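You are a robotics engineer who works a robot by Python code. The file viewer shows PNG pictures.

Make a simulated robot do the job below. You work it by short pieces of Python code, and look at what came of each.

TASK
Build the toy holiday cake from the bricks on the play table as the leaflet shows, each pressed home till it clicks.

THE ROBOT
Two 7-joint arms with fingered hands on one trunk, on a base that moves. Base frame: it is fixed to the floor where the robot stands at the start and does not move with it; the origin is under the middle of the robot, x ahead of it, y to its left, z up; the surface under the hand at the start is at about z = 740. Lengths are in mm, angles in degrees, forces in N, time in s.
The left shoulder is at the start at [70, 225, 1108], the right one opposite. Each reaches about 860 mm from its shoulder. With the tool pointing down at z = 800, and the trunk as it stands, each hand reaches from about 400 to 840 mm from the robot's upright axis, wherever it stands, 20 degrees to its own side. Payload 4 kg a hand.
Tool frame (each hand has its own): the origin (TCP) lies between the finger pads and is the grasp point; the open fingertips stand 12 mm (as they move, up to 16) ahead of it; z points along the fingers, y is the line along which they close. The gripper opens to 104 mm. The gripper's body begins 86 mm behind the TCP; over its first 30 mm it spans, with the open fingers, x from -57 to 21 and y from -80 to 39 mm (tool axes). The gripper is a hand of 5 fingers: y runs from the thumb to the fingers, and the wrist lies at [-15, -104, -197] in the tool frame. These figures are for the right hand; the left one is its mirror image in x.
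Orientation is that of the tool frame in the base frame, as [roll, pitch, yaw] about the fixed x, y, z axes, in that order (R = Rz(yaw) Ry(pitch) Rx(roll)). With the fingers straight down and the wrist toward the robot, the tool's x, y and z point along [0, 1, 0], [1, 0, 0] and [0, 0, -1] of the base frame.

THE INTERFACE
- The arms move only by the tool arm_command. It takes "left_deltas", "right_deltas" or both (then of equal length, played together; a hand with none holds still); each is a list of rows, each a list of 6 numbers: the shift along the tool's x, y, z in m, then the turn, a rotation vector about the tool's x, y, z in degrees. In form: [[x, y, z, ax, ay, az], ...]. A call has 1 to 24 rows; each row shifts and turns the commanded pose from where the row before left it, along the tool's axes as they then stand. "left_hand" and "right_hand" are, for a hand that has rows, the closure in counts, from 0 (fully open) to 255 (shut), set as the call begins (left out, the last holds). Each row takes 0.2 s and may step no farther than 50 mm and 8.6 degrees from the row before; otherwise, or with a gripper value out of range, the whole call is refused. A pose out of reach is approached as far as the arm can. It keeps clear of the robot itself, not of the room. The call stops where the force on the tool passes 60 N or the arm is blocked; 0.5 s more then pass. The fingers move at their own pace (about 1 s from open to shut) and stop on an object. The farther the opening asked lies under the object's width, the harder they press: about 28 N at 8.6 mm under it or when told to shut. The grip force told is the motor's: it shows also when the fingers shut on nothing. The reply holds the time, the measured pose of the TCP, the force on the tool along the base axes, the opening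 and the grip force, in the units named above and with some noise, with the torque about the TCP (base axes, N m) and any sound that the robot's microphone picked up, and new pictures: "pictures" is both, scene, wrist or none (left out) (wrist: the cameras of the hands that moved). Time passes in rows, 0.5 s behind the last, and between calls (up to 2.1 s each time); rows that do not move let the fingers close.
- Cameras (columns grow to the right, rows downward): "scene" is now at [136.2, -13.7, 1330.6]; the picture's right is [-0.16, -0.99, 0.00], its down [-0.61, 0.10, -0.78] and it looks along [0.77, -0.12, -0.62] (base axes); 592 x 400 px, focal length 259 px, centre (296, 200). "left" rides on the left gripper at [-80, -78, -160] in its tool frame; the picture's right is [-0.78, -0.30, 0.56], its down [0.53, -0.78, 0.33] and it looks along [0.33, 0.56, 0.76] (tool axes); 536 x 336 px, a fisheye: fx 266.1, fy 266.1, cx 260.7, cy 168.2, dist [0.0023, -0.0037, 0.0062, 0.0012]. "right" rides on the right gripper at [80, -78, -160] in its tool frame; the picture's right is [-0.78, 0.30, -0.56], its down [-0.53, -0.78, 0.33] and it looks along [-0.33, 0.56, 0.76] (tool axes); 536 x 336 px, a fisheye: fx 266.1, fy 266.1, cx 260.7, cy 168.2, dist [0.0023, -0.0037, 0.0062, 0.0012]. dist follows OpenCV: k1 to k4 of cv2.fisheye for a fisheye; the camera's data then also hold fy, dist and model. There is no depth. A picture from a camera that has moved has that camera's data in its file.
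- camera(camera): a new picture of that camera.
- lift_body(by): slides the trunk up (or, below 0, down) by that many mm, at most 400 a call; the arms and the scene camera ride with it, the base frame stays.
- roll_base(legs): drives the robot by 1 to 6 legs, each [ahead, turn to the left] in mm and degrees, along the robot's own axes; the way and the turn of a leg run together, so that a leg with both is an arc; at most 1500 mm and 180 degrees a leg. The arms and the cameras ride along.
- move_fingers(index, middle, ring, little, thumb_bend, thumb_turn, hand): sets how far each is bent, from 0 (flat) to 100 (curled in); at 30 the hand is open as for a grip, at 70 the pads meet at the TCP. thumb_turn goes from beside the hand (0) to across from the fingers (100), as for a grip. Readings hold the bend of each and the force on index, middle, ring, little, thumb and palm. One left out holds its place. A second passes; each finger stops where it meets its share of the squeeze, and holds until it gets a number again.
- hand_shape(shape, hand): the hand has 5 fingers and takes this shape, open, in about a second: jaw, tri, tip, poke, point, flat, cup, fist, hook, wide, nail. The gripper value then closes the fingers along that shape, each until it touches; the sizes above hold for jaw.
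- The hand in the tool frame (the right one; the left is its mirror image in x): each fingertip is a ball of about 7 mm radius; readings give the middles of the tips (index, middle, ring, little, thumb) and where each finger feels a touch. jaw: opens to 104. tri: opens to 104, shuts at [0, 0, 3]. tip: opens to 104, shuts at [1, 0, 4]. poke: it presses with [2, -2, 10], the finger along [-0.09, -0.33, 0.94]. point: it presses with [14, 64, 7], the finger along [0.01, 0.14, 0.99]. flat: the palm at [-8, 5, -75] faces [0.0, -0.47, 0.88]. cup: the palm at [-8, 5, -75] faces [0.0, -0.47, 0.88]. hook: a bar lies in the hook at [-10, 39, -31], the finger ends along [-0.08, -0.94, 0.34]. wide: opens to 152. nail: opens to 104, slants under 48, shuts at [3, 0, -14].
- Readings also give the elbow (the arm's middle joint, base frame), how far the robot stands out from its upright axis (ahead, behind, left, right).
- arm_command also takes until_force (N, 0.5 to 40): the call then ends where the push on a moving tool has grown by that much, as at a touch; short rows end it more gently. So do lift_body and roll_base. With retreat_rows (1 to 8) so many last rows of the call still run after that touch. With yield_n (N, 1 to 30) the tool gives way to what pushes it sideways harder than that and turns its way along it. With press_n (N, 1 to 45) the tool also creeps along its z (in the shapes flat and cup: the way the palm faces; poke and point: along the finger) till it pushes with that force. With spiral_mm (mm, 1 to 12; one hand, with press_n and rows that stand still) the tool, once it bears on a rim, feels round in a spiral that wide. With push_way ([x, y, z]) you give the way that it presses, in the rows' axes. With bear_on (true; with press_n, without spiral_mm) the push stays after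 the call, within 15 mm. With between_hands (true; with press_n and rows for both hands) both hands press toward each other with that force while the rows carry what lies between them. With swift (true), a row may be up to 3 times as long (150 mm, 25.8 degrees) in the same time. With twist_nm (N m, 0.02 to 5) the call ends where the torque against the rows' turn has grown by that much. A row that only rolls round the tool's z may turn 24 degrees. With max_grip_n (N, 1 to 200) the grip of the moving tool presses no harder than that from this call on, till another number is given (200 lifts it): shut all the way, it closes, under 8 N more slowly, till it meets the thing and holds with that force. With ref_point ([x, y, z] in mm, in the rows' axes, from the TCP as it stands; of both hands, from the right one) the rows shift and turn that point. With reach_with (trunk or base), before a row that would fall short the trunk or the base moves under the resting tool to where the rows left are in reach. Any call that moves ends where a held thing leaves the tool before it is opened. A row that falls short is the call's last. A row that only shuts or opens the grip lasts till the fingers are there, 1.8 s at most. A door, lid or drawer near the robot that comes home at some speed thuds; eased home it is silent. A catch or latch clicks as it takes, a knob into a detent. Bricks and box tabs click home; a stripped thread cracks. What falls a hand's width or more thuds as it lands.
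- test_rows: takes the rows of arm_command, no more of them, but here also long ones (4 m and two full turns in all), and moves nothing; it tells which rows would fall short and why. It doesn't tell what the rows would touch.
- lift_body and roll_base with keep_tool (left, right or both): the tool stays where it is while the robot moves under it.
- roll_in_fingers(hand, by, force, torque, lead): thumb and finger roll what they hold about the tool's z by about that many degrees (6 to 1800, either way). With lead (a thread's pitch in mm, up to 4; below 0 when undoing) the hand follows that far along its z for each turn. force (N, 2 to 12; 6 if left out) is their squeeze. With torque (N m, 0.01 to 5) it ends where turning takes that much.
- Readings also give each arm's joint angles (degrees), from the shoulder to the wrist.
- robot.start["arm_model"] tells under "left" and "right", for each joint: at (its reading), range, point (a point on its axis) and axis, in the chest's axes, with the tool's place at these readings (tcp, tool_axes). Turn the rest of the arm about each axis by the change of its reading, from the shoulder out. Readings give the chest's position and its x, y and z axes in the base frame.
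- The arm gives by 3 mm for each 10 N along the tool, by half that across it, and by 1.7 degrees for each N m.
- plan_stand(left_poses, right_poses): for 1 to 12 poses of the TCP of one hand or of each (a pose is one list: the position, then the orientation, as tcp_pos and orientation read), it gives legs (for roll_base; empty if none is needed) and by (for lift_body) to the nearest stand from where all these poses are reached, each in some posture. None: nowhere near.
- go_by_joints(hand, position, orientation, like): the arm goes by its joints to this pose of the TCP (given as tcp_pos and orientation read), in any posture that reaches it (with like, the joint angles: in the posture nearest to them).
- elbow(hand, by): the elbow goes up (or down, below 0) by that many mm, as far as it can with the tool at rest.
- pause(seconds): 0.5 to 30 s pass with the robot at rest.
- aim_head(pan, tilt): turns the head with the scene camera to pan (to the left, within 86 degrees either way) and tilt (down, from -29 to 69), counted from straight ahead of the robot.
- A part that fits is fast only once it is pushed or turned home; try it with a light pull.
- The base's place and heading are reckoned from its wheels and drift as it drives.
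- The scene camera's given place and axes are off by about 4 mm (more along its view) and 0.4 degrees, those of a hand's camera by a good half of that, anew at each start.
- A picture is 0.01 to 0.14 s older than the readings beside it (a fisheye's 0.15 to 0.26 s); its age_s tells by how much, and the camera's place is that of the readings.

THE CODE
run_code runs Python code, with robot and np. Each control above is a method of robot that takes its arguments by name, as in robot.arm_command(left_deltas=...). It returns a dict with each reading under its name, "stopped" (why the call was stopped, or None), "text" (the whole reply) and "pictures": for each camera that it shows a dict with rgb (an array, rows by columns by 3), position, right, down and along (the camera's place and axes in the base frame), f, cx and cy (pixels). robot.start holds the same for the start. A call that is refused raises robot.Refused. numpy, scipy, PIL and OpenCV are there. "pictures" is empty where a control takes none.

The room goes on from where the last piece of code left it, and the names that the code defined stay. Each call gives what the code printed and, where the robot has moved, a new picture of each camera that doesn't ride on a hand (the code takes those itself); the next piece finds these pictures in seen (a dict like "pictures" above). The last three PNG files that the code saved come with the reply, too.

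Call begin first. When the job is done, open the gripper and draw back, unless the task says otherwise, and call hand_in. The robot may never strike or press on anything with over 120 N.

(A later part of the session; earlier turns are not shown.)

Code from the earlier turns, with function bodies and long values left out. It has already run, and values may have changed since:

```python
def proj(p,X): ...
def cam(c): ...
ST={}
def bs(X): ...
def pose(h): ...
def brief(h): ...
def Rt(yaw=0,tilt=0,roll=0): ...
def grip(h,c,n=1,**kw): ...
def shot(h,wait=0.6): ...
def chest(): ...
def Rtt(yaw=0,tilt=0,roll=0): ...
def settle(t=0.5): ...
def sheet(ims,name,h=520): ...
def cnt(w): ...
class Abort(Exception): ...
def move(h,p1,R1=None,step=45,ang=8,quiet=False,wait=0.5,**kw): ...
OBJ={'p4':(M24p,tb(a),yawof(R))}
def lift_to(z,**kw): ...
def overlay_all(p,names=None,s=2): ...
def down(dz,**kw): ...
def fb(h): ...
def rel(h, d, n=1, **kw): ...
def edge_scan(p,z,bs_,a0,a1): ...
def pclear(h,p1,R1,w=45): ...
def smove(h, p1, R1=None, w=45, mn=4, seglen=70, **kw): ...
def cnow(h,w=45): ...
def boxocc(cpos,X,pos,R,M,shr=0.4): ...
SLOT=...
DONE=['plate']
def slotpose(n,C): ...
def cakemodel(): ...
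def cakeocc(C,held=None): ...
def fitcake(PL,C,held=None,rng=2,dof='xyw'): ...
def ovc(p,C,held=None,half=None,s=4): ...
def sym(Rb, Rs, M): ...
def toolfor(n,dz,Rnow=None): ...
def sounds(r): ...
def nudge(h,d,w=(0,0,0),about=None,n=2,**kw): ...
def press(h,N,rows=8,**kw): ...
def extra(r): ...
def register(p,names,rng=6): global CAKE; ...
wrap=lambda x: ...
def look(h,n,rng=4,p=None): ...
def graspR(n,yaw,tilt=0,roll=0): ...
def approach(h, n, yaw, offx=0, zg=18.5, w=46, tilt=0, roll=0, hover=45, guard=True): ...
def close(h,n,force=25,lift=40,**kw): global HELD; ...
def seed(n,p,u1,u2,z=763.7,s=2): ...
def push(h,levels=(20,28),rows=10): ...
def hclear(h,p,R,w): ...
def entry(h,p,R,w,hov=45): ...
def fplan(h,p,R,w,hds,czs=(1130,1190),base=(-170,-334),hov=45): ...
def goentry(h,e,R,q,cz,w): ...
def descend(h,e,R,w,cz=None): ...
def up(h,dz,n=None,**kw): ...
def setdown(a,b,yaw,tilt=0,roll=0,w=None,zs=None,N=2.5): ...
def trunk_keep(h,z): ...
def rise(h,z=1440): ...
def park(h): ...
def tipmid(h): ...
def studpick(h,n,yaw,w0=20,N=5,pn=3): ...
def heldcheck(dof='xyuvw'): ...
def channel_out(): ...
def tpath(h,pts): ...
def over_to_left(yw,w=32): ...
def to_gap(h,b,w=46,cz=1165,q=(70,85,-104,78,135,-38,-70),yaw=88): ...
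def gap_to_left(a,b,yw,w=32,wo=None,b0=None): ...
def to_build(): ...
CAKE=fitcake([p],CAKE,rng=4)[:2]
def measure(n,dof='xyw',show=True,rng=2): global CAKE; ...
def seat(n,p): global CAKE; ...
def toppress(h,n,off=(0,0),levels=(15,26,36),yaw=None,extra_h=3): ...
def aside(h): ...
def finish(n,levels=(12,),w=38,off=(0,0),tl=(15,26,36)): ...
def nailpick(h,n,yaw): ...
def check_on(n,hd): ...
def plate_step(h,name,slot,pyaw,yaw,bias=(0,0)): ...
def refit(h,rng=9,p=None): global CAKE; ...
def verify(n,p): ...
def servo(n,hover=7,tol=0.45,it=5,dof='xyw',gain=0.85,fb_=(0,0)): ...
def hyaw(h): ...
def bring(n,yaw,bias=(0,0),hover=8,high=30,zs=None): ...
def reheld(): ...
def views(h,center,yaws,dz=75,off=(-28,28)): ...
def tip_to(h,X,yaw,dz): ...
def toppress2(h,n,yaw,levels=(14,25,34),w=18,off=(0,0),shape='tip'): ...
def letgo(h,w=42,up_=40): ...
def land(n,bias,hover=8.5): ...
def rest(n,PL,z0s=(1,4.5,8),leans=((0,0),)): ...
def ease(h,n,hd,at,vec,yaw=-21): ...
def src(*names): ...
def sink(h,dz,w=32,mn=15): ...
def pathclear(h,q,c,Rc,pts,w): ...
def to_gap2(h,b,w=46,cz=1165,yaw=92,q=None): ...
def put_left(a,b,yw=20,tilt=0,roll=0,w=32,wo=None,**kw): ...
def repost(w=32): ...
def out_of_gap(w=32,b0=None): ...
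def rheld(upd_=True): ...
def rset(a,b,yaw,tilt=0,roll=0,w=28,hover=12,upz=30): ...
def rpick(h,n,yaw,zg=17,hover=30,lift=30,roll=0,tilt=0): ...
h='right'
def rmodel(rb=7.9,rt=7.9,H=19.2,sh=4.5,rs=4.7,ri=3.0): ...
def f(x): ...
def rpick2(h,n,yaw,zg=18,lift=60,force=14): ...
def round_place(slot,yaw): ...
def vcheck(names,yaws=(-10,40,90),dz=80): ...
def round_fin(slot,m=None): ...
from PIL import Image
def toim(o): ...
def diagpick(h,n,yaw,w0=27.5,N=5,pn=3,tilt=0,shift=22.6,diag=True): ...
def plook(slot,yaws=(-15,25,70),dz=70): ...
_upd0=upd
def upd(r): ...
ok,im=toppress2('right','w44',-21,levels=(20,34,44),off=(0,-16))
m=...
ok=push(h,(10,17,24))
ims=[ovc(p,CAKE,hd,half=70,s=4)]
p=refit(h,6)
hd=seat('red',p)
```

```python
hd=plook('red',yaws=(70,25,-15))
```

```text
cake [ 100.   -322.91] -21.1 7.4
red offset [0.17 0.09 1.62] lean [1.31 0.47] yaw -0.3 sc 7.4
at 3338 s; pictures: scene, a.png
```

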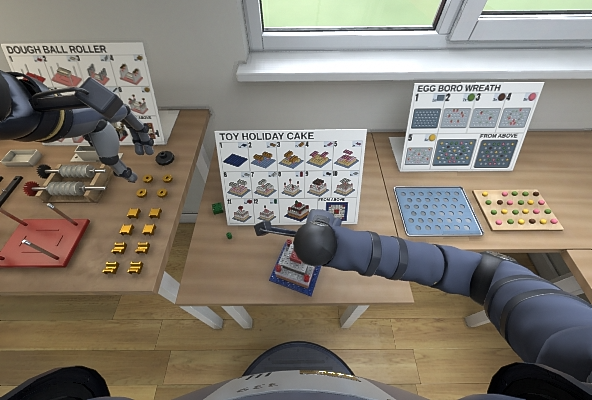

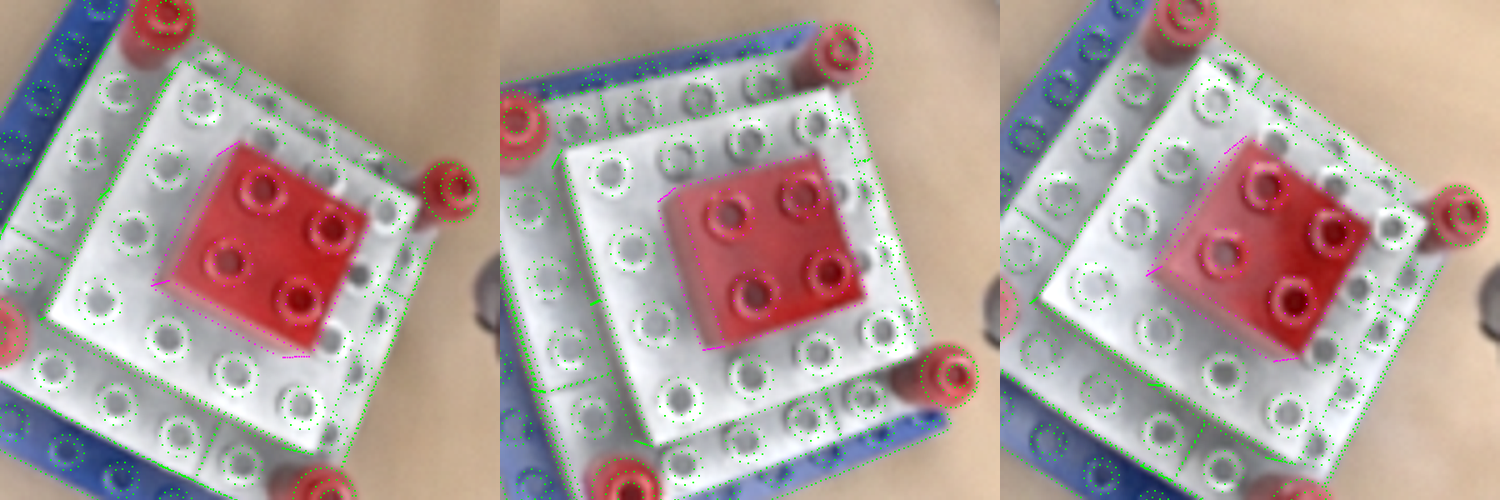

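```python
ok,im=toppress2('right','red',0,levels=(10,18,26,34),shape='poke'); print(ok); sheet([im],'a.png',520)
```

```text
STOP stopped in row 8 (right hand): the force on the tool changed by as much as was asked; the commanded pose now l
10 [] z 848.5 [0.3, 0.5, 8.6] [8.8, 0.1, 0.0, 0.0, 0.0, 0.0]
18 [] z 848.0 [-0.9, -1.4, 16.0] [15.8, 0.1, 0.0, 0.1, 0.0, 0.1]
>> ['heard: click']
26 ['heard: click'] z 847.9 [-0.3, -6.3, 24.7] [27.5, 0.0, 0.0, 0.0, 0.0, 0.0]
[1.7, -0.3, 2.7] [6.4, -3.6, -40.9]
cake [  98.65 -319.76] -20.4 6.7
red height -1.1 lean (cake axes) [ 1.03 -0.27] 7.6
True
at 3358 s; pictures: scene, a.png
```

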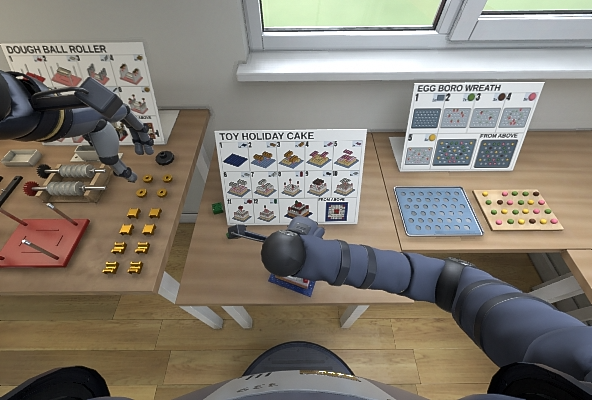

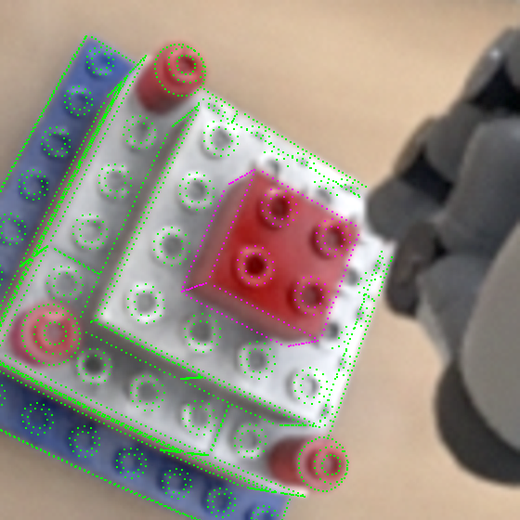

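```python
DONE.append('red'); del OBJ['red']; up(h,20)
upd(robot.hand_shape(shape='tri',hand=h)); grip(h,cnt(32),2,max_grip_n=7)
smove(h,bs([110,-230,910]),Rt(55),w=32,step=25,seglen=150); trunk_keep(h,1190)
t=tpath(h,[([190,-120,840],Rt(55)),([203,-110,755],Rt(55))]); print(t,hclear(h,np.array([203,-110,758.]),Rtt(55),32))
if not t.startswith('every'): raise Abort('reach')
smove(h,bs([190,-120,840]),Rt(55),w=32,step=25,seglen=150)
ims=rpick2(h,'g',55,zg=18,lift=60)
smove(h,bs([160,-150,910]),Rt(55),w=20,step=25,seglen=150); trunk_keep(h,1280)
m=bring('g',-15); sheet([ims[2],m['im']],'a.png',560)
```

```text
every row is in reach (9.6, 'leaf', 16)
g [ 201.71 -110.14] 0.0 moved [-1.75 -0.23] sc 7.9
g [ 202.68 -110.65] 0.0 moved [ 0.97 -0.5 ] sc 7.2
in hand [-0.68  0.11 18.45] tilt x,y [0.03 0.15] yaw -34.88
right tb=[ 201.97 -110.27  758.3 ] o=[179.9  -0.1 160.6] F=[-0.6  0.1 -0.4] w=4.7 g=10.1 
    [[8.5, 7.6, 3.9], [-9.4, 10.0, 5.2], [-25.8, -4.8, -64.6], [-38.0, -5.2, -70.1], [1.3, -13.0, 3.9]] [4.4, 7.7, 0.0, 0.1, 9.8, 0.0] [[4.6, 4.5, 4.1], [-6.6, 6.3, 4.8], None, None, [0.0, -7.9, 2.8]]
g [ 201.62 -111.87] 0.0 moved [-1.06 -1.22] sc 6.3
in hand [-0.65 -1.52 18.49] tilt x,y [0.08 0.15] yaw -34.88
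in hand [-0.95 -1.43 18.49] tilt x,y [0.08 0.15] yaw -34.88
w 4.7 g 9.9 sc 7.752395479895359
in hand [-0.95 -1.45 18.49] tilt x,y [0.08 0.15] yaw -34.88
g: go [ -0.04   1.53 -27.1 ] turn 0.0 sc 7.0 7.1 cake [  99.53 -319.29] -20.8
g: go [-0.6  -0.88 -7.84] turn 0.0 sc 6.3 6.9 cake [  99.56 -319.64] -20.9
g: go [-0.38  0.02 -7.18] turn 0.0 sc 6.8 7.0 cake [  99.64 -320.42] -20.8
at 3402 s; pictures: scene, a.png
```

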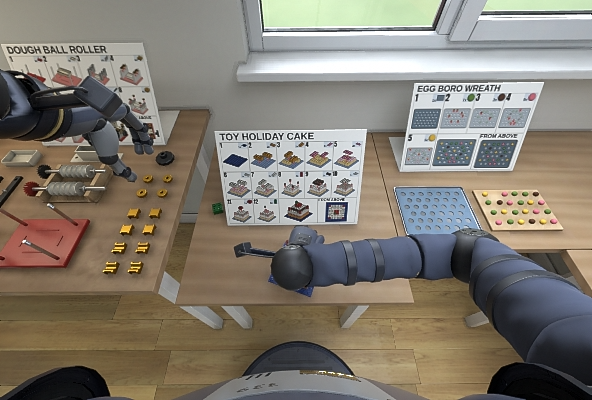

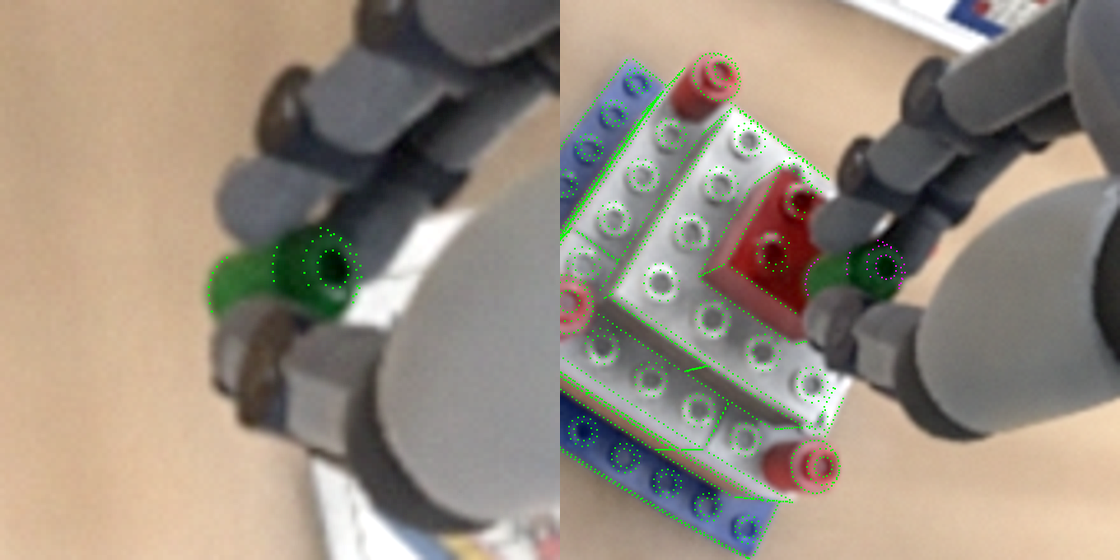

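```python
nudge(h,[0,0,-8],n=10,until_force=2); ok,im2=round_fin('g'); print(ok); sheet(im2,'a.png',520); fb(h)
```

```text
STOP stopped in row 9 (right hand): the force on the tool changed by as much as was asked; the commanded pose now l
g: go [-0.34 -0.05 -2.02] turn 0.0 sc 6.6 7.1 cake [  99.27 -319.85] -20.8
4 [] z 854.5 [-1.3, 0.3, 3.6] [4.8, 10.5, 0.0, 0.0, 13.9, 0.0]
8 [] z 853.2 [-1.0, 2.0, 7.7] [5.6, 11.6, 0.0, 0.0, 15.8, 0.1]
>> ['heard: click']
12 ['heard: click'] z 853.2 [-1.2, 1.0, 11.6] [5.0, 13.8, 0.0, 0.1, 16.7, 0.0]
g height -1.5 lean (cake axes) [ 1.21 -2.49] 6.5
>> ['heard: pop']
cake [  99.56 -320.27] -20.3 7.2
True
right tb=[  90.61 -323.32  897.5 ] o=[179.8  -0.5  90.7] F=[0.2 0.5 0.3] w=22.2 g=0.1 
    [[9.5, 16.9, 3.6], [-9.0, 16.7, 4.7], [-24.9, -6.1, -56.3], [-35.3, -7.7, -62.0], [-1.4, -18.0, 3.0]] [0.1, 0.0, 0.0, 0.0, 0.0, 0.0] None
at 3418 s; pictures: scene, a.png
```

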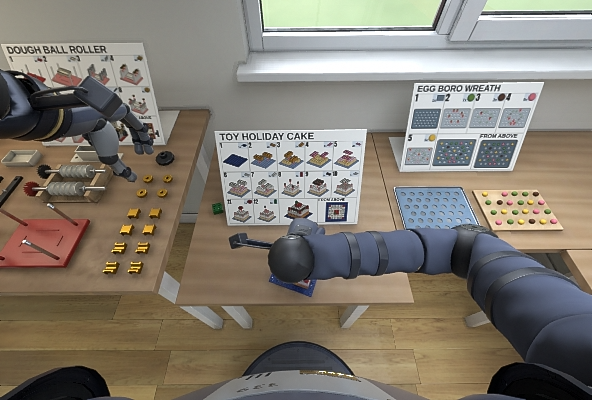

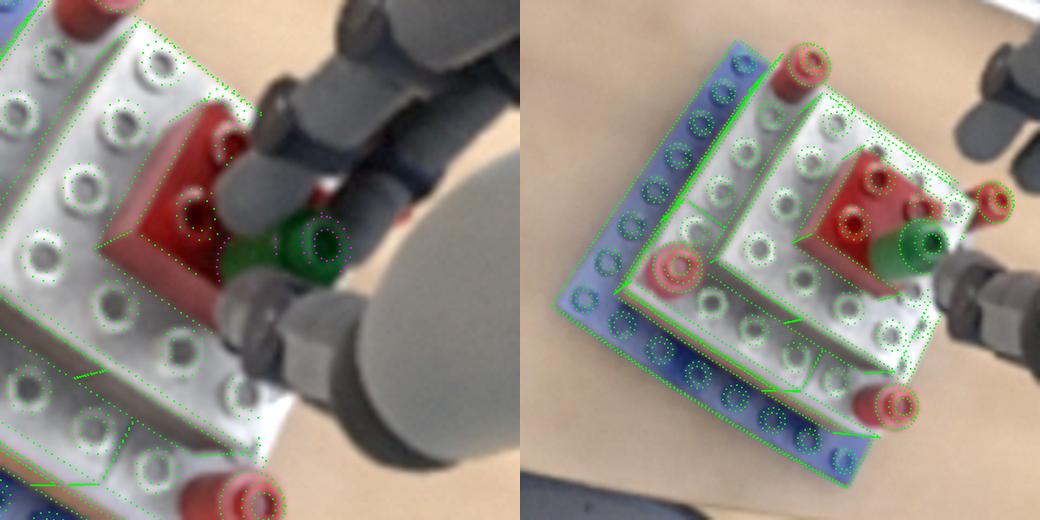

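```python
def pokepress(n,yaw,levels=(7,12)):
    ps,Rs=slotpose(n,CAKE); M=SLOT[n][0]; Rg=Rt(yaw); tm=np.array([2.2,0.0,3.4])
    X=ps+[0,0,19.2+4.5+6.3]
    p0=pose(h)[0]; move(h,np.r_[p0[:2],max(p0[2],905)])
    y0=hyaw(h)
    if abs(yaw-y0)>100: move(h,np.r_[(p0[:2]+X[:2])/2,905],Rt((yaw+y0)/2),step=25)
    move(h,np.r_[(X-Rg@tm)[:2],905],Rg,step=25); move(h,X+[0,0,14]-Rg@tm,Rg,step=12)
    for i in range(4):
        p=refit(h,3); ps,Rs=slotpose(n,CAKE); X=ps+[0,0,19.2+4.5+6.3]; d=X+[0,0,7]-(p['pt']+p['Rt']@tm)
        if i>0 and np.linalg.norm(d[:2])<0.8: break
        nudge(h,d*[0.85,0.85,1],n=3)
    nudge(h,[0,0,-12],n=12,until_force=2); ok=False
    for N in levels:
        r=press(h,N,8); print(n,N,extra(r),'z',ST[h+'_tcp_pos'][2],ST[h+'_wrist_force']); ok|=any('click' in s for s in extra(r))
    p=shot(h); im=ovc(p,CAKE,None,half=80,s=4)
    up(h,30); return ok,im
up(h,10); upd(robot.hand_shape(shape='poke',hand=h)); settle()
ok,im=pokepress('g',-15); print(ok); p=refit(h,4); sheet([im,ovc(p,CAKE,None,half=80,s=4)],'a.png',560)
```

```text
cake [  99.27 -320.16] -20.3 7.1
cake [  98.91 -321.07] -20.4 7.3
cake [  99.16 -320.76] -20.4 7.2
>> ['heard: click']
SOUND ['heard: click']
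STOP stopped in row 8 (right hand): the force on the tool changed by as much as was asked; the commanded pose now l
g 7 [] z 870.2 [-0.6, 0.0, 8.2]
g 12 [] z 870.1 [-1.0, 0.6, 14.0]
False
cake [  99.49 -320.84] -20.3 7.2
at 3437 s; pictures: scene, a.png
```

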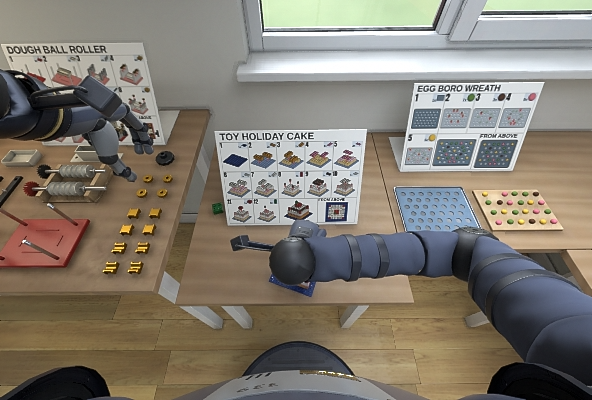

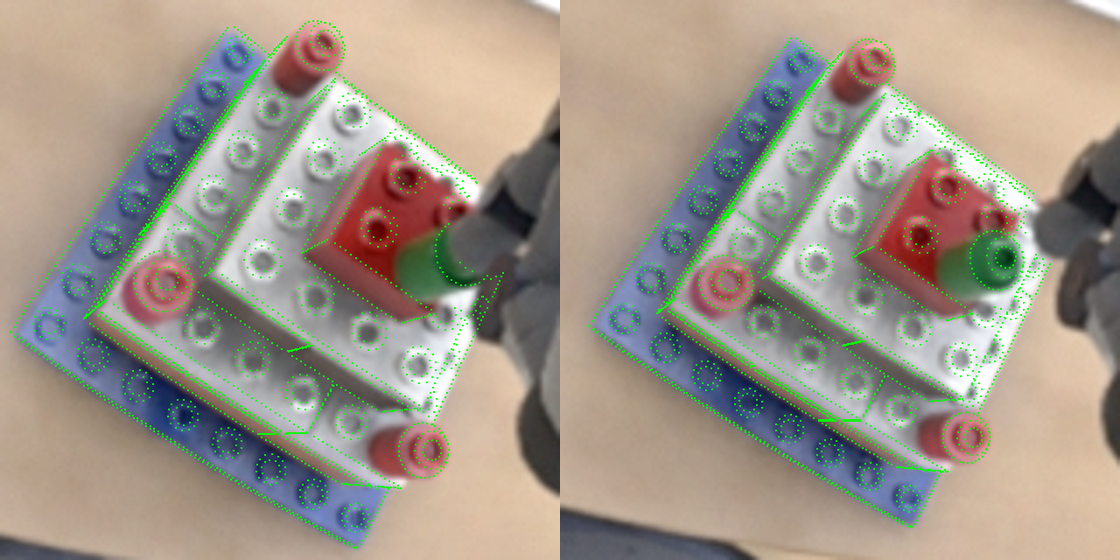

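```python
ims=[]
for n,yw in (('r00',-25),('r10',24),('r11',95),('r01',160)):
    ok,im=pokepress(n,yw); ims.append(im); print('---')
sheet(ims,'a.png',400)
```

```text
cake [  99.24 -320.77] -20.2 7.5
cake [  98.79 -320.72] -20.2 7.2
STOP stopped in row 8 (right hand): the force on the tool changed by as much as was asked; the commanded pose now l
r00 7 [] z 825.4 [-0.1, -0.9, 8.6]
r00 12 [] z 825.2 [-2.3, 1.3, 11.1]
---
cake [  98.32 -322.01] -20.2 7.6
cake [  98.5  -322.12] -20.1 7.5
STOP stopped in row 9 (right hand): the force on the tool changed by as much as was asked; the commanded pose now l
r10 7 [] z 824.4 [-1.6, -1.3, 6.9]
r10 12 [] z 824.4 [-2.7, -2.3, 14.2]
---
cake [  98.42 -323.12] -20.3 8.5
cake [  98.52 -323.19] -20.2 7.9
cake [  99.42 -323.38] -20.3 8.1
STOP stopped in row 9 (right hand): the force on the tool changed by as much as was asked; the commanded pose now l
>> ['heard: click']
r11 7 ['heard: click'] z 825.6 [-0.4, -0.5, 6.2]
r11 12 [] z 825.8 [-1.8, -0.8, 13.8]
---
cake [  99.92 -322.82] -20.1 8.3
cake [  99.93 -322.96] -20.3 8.2
cake [ 100.82 -323.16] -20.2 8.2
STOP stopped in row 9 (right hand): the force on the tool changed by as much as was asked; the commanded pose now l
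r01 7 [] z 824.9 [0.0, -0.6, 6.0]
r01 12 [] z 825.7 [2.5, -1.6, 13.7]
---
at 3505 s; pictures: scene, a.png
```

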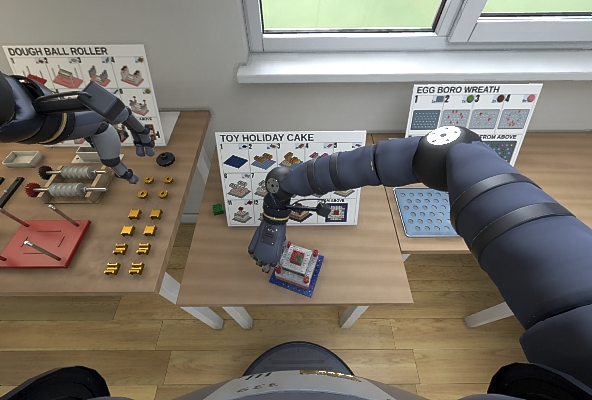

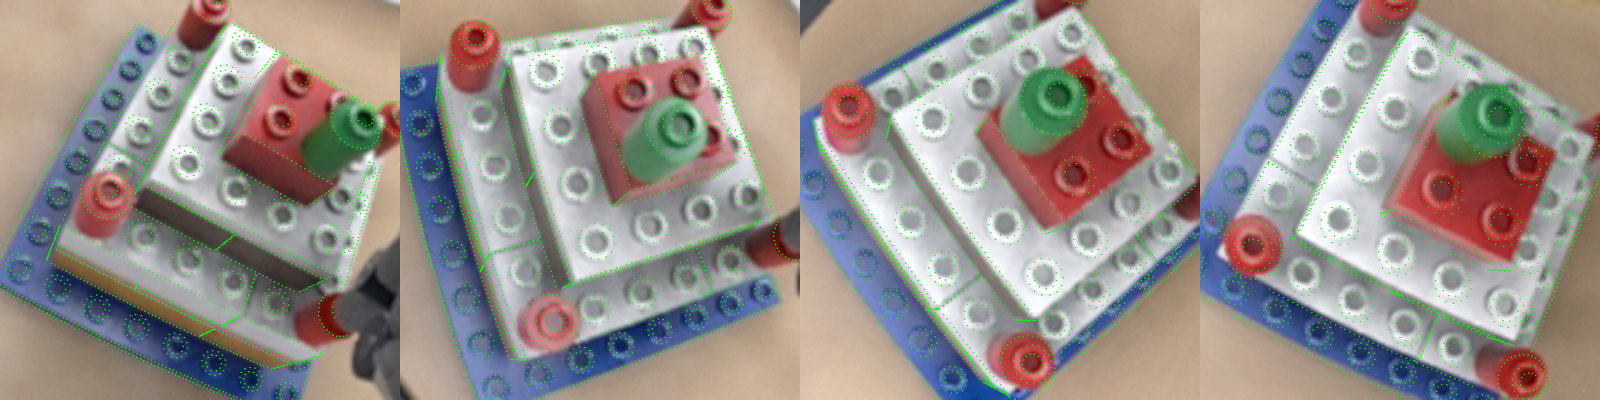

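```python
def pokeat(xyz,yaw,roll=0,levels=(14,28)):
    Rg=Rt(yaw,0,roll); tm=np.array([2.2,0.0,3.4])
    def XX(): return CAKE[0]+CAKE[1]@np.array([xyz[0],xyz[1],xyz[2]+6.3])
    X=XX(); p0=pose(h)[0]; move(h,np.r_[p0[:2],max(p0[2],905)])
    y0=hyaw(h)
    if abs(yaw-y0)>100: move(h,np.r_[(p0[:2]+X[:2])/2,905],Rt((yaw+y0)/2),step=25)
    move(h,np.r_[(X-Rg@tm)[:2],905],Rg,step=25); move(h,X+[0,0,28]-Rg@tm,Rg,step=12)
    p=refit(h,3); nudge(h,XX()+[0,0,14]-(p['pt']+p['Rt']@tm),n=5,until_force=2)
    for i in range(4):
        p=refit(h,3); d=XX()+[0,0,7]-(p['pt']+p['Rt']@tm)
        if i>0 and np.linalg.norm(d[:2])<0.8: break
        nudge(h,d*[0.85,0.85,1],n=3)
    nudge(h,[0,0,-12],n=12,until_force=2)
    for N in levels:
        r=press(h,N,8); print(xyz,N,extra(r),'z',ST[h+'_tcp_pos'][2],ST[h+'_wrist_force'],ST[h+'_finger forces'])
    p=shot(h); im=ovc(p,CAKE,None,half=80,s=4); up(h,35); return im
ims=[pokeat((-24,24,81.3),160,6), pokeat((24,24,81.3),110,6), pokeat((8,8,100.5),110,0,levels=(14,24))]
sheet(ims,'a.png',480)
```

```text
cake [  99.46 -323.49] -20.1 8.9
cake [ 100.07 -322.46] -20.1 9.1
cake [ 100.19 -323.62] -20.1 9.1
cake [  99.74 -323.1 ] -20.2 8.7
STOP stopped in row 9 (right hand): the force on the tool changed by as much as was asked; the commanded pose now l
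(-24, 24, 81.3) 14 [] z 830.9 [-0.7, -0.4, 13.6] [13.6, 0.1, 0.0, 0.0, 0.0, 0.0]
(-24, 24, 81.3) 28 [] z 831.6 [-1.7, -5.1, 28.8] [28.2, 0.0, 0.1, 0.0, 0.0, 0.0]
cake [  98.49 -323.15] -20.1 7.8
cake [  99.32 -322.67] -20.0 7.9
cake [  98.73 -323.41] -20.0 8.0
STOP stopped in row 9 (right hand): the force on the tool changed by as much as was asked; the commanded pose now l
(24, 24, 81.3) 14 [] z 831.3 [-0.6, -0.2, 14.9] [15.5, 0.0, 0.0, 0.1, 0.1, 0.0]
(24, 24, 81.3) 28 [] z 830.6 [-2.8, 2.0, 27.7] [27.8, 0.1, 0.0, 0.1, 0.0, 0.1]
cake [  97.07 -325.31] -20.4 8.1
cake [  97.58 -325.52] -20.4 7.9
cake [  96.94 -325.08] -20.3 7.9
cake [  97.92 -325.25] -20.4 8.2
STOP stopped in row 10 (right hand): the force on the tool changed by as much as was asked; the commanded pose now 
(8, 8, 100.5) 14 [] z 850.2 [-0.1, -1.4, 15.2] [14.7, 0.0, 0.0, 0.0, 0.1, 0.1]
(8, 8, 100.5) 24 [] z 851.7 [-1.5, -1.3, 24.9] [24.5, 0.0, 0.0, 0.0, 0.0, 0.0]
at 3562 s; pictures: scene, a.png
```

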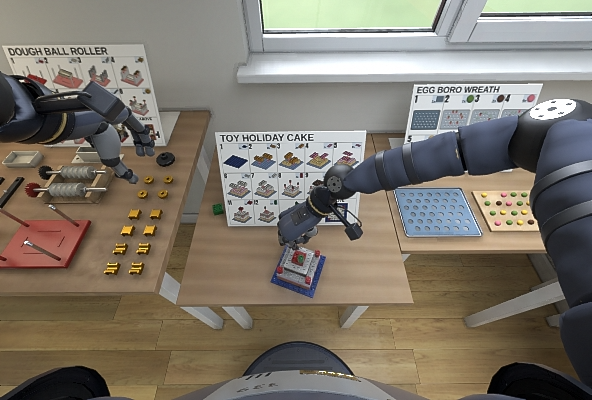

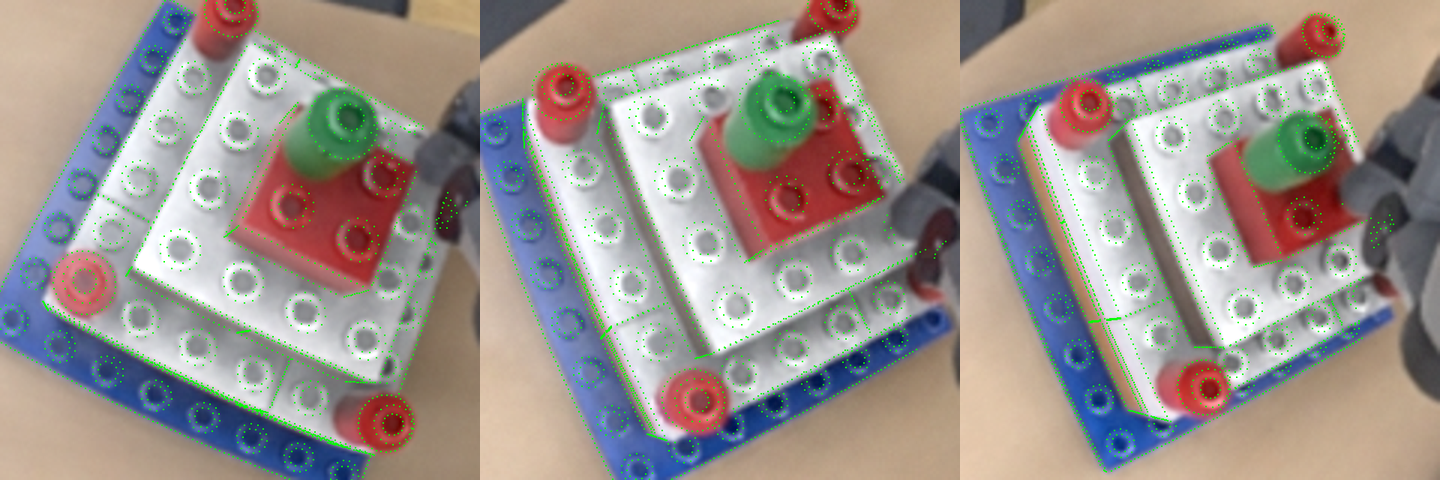

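```python
ims=[pokeat((24,-24,81.3),24,6), pokeat((-24,-24,81.3),-30,8)]
sheet(ims,'a.png',480)
move(h,np.r_[pose(h)[0][:2],915]); upd(robot.hand_shape(shape='tri',hand=h)); grip(h,0,3)
V=views(h,CAKE[0]+[0,0,96],(-20,35,90,140),dz=70,off=(-45,35))
refit(h,4,V[1])
for n in ('g','red','w44','r00','r10','r11','r01'):
    DONE.remove(n); hd,im=rest(n,V,z0s=(0.5,)); DONE.append(n)
sheet([ovc(q,CAKE,None,half=85,s=3) for q in V],'b.png',400)
```

```text
cake [  97.3  -326.64] -20.7 7.2
cake [  97.59 -326.58] -20.7 7.2
cake [  97.37 -326.91] -20.9 7.5
cake [  97.55 -327.79] -20.7 7.1
STOP stopped in row 8 (right hand): the force on the tool changed by as much as was asked; the commanded pose now l
(24, -24, 81.3) 14 [] z 829.4 [-0.9, -3.1, 14.4] [14.3, 0.1, 0.0, 0.1, 0.1, 0.0]
(24, -24, 81.3) 28 [] z 830.7 [0.9, -5.7, 28.4] [28.9, 0.0, 0.0, 0.0, 0.0, 0.0]
cake [  91.17 -325.5 ] -23.5 7.5
cake [  90.7  -325.96] -23.3 7.9
cake [  90.55 -325.42] -23.3 7.7
STOP stopped in row 10 (right hand): the force on the tool changed by as much as was asked; the commanded pose now 
(-24, -24, 81.3) 14 [] z 831.8 [-0.7, -1.6, 15.7] [14.4, 0.0, 0.0, 0.0, 0.0, 0.0]
(-24, -24, 81.3) 28 [] z 831.3 [-1.1, -2.3, 27.7] [27.2, 0.0, 0.0, 0.0, 0.1, 0.0]
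cake [  89.85 -328.14] -23.3 7.2
g offset [-0.33  0.14  0.53] lean [ 1.43 -0.18] yaw 0.0 sc 6.7
red offset [-0.19  0.2  -2.16] lean [0.53 0.99] yaw 0.0 sc 7.1
w44 offset [ 0.13  0.04 -0.25] lean [ 0.32 -0.07] yaw -0.1 sc 8.5
r00 offset [0.35 0.35 0.59] lean [-0.59 -0.71] yaw -0.0 sc 6.7
r10 offset [-0.28  0.23  0.42] lean [1.01 0.34] yaw -0.0 sc 7.8
r11 offset [-0.49 -0.52 -0.55] lean [0.52 2.03] yaw -0.0 sc 7.4
r01 offset [-0.05 -0.18 -0.32] lean [ 0.16 -0.22] yaw 0.0 sc 7.2
at 3616 s; pictures: scene, a.png, b.png
```

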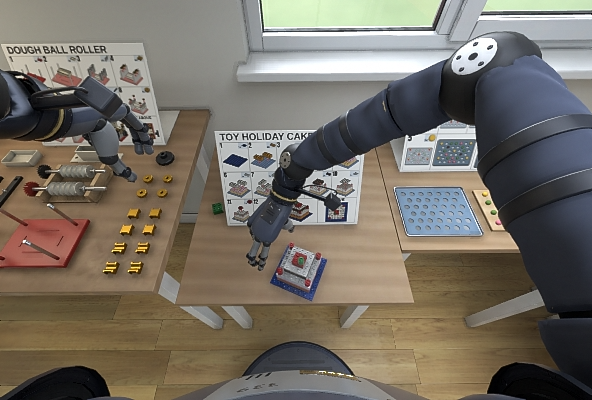

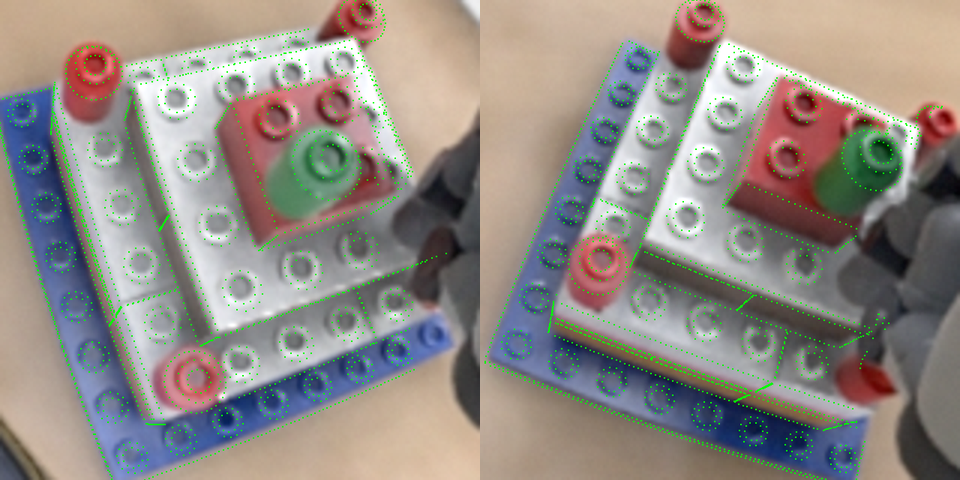

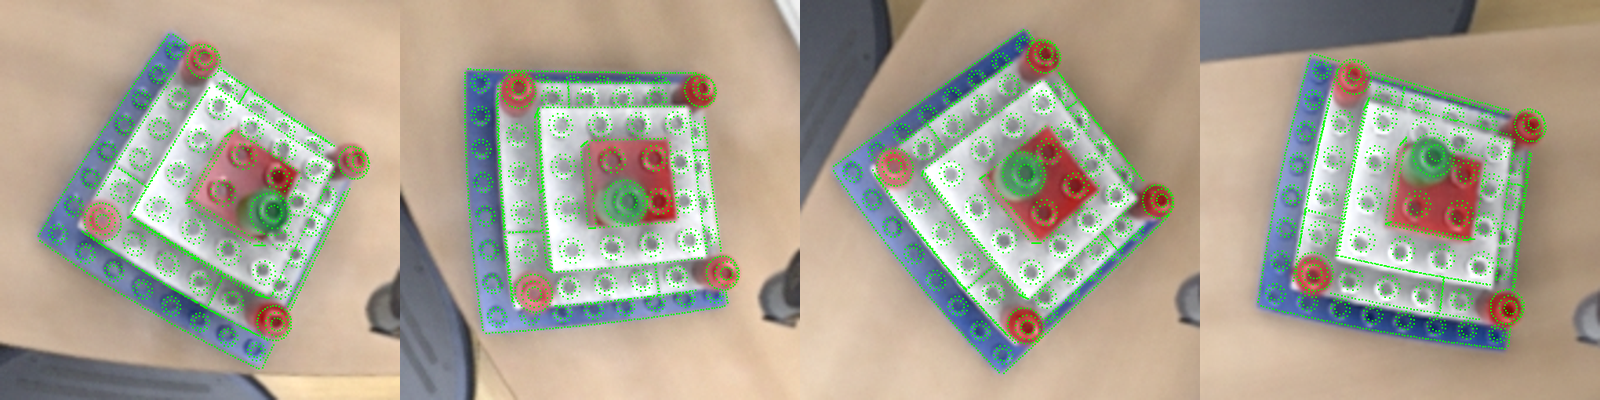

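```python
move(h,bs([90,-420,950]),Rt(70),step=25)
Rg=Rt(60,0,0); smove(h,bs([130,-520,860]),Rt(75,-15,0),w=104,step=25,seglen=150,mn=15); q=shot(h)
uv=proj(q,(CAKE[0]+[0,0,50])[None])[0]; Image.fromarray(q['rgb']).crop((int(uv[0]-90),int(uv[1]-90),int(uv[0]+90),int(uv[1]+90))).resize((720,720),Image.BICUBIC).save('a.png')
move(h,bs([110,-560,1000]),Rt(40),step=25); park('right'); grip('left',0,3,max_grip_n=200); grip('right',0,3,max_grip_n=200); settle(1)
print(brief('right')); print(brief('left'))
p=cam('scene'); overlay_all(p).save('b.png')
```

```text
park path (211.5, 'leaf', 6)
right tb=[ 122.63 -582.17 1171.8 ] o=[179.8   0.  105.2] F=[ 0.7 -0.9 -0.4] w=95.6 g=0.0 el=[ -97.62 -844.13 1220.9 ] q=[  57.6   66.4  -32.4  138.7   67.7 -100.    57.5] stop=None
left tb=[ 122.53  -62.64 1171.4 ] o=[179.9   0.2 105.1] F=[ 0.7  0.3 -0.7] w=96.0 g=0.1 el=[ -95.17  198.44 1216.  ] q=[  55.2   65.   -29.3  138.6   67.5 -101.4   56.4] stop=None
at 3642 s; pictures: scene, a.png, b.png
```

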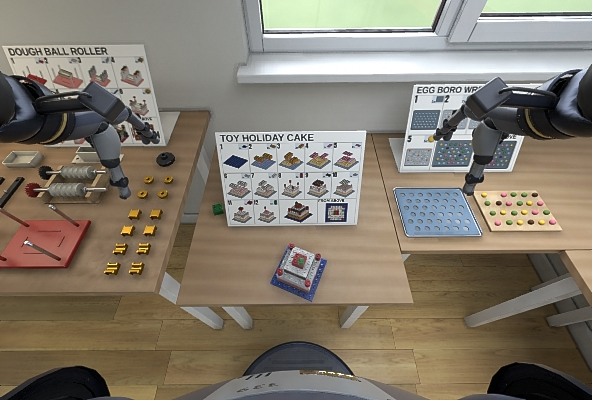

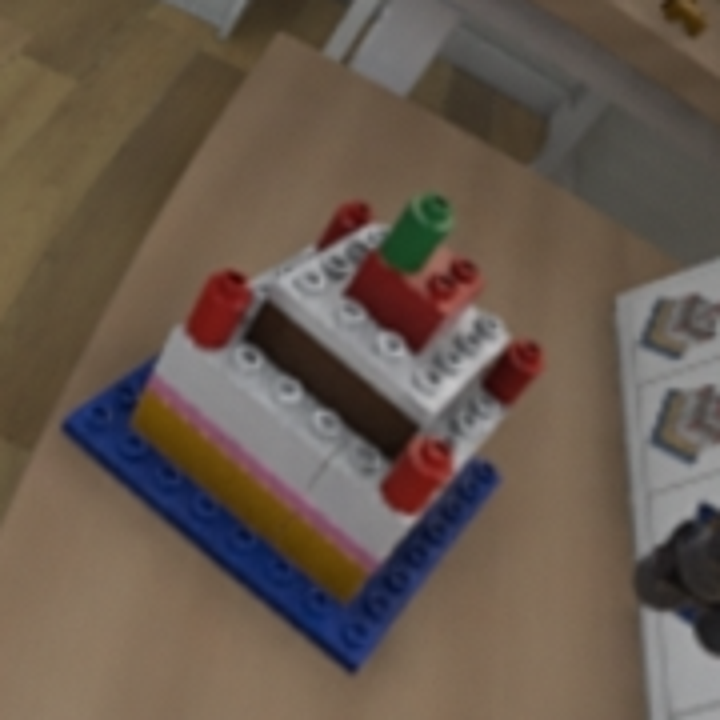

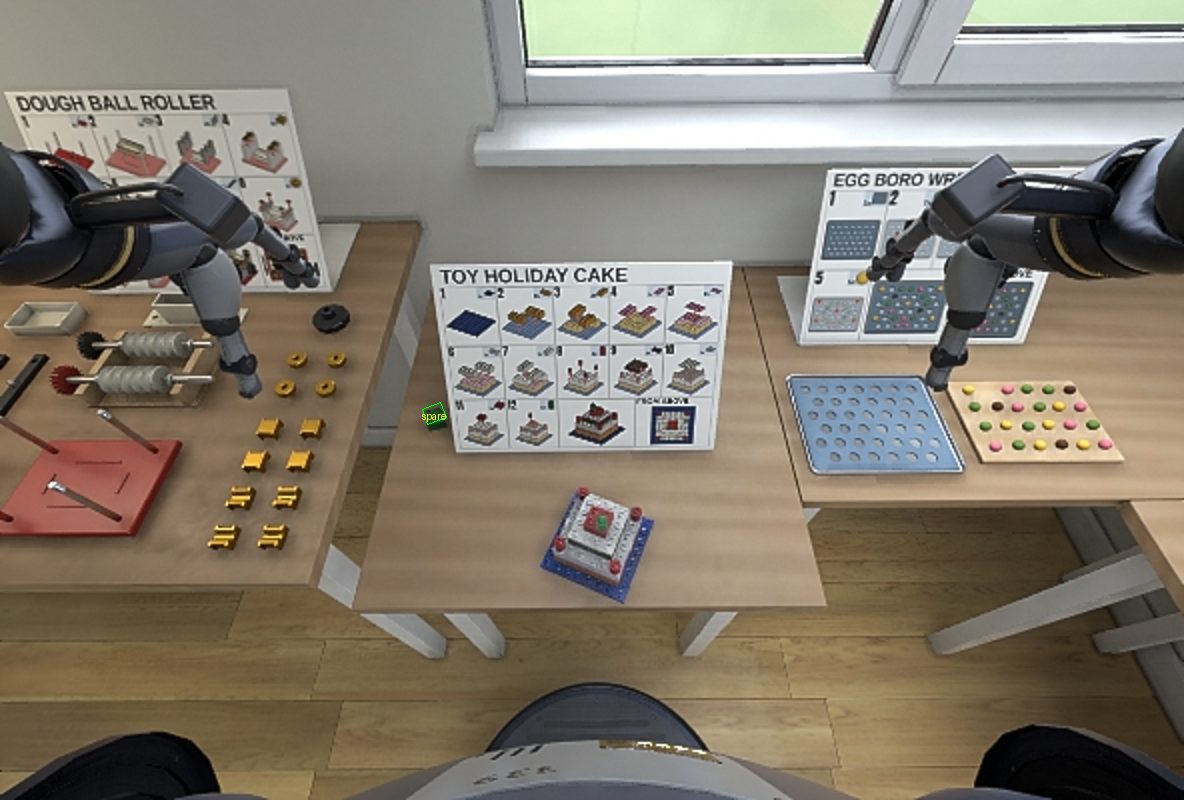

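Request:
hand_in()

```text
Handed in.
```

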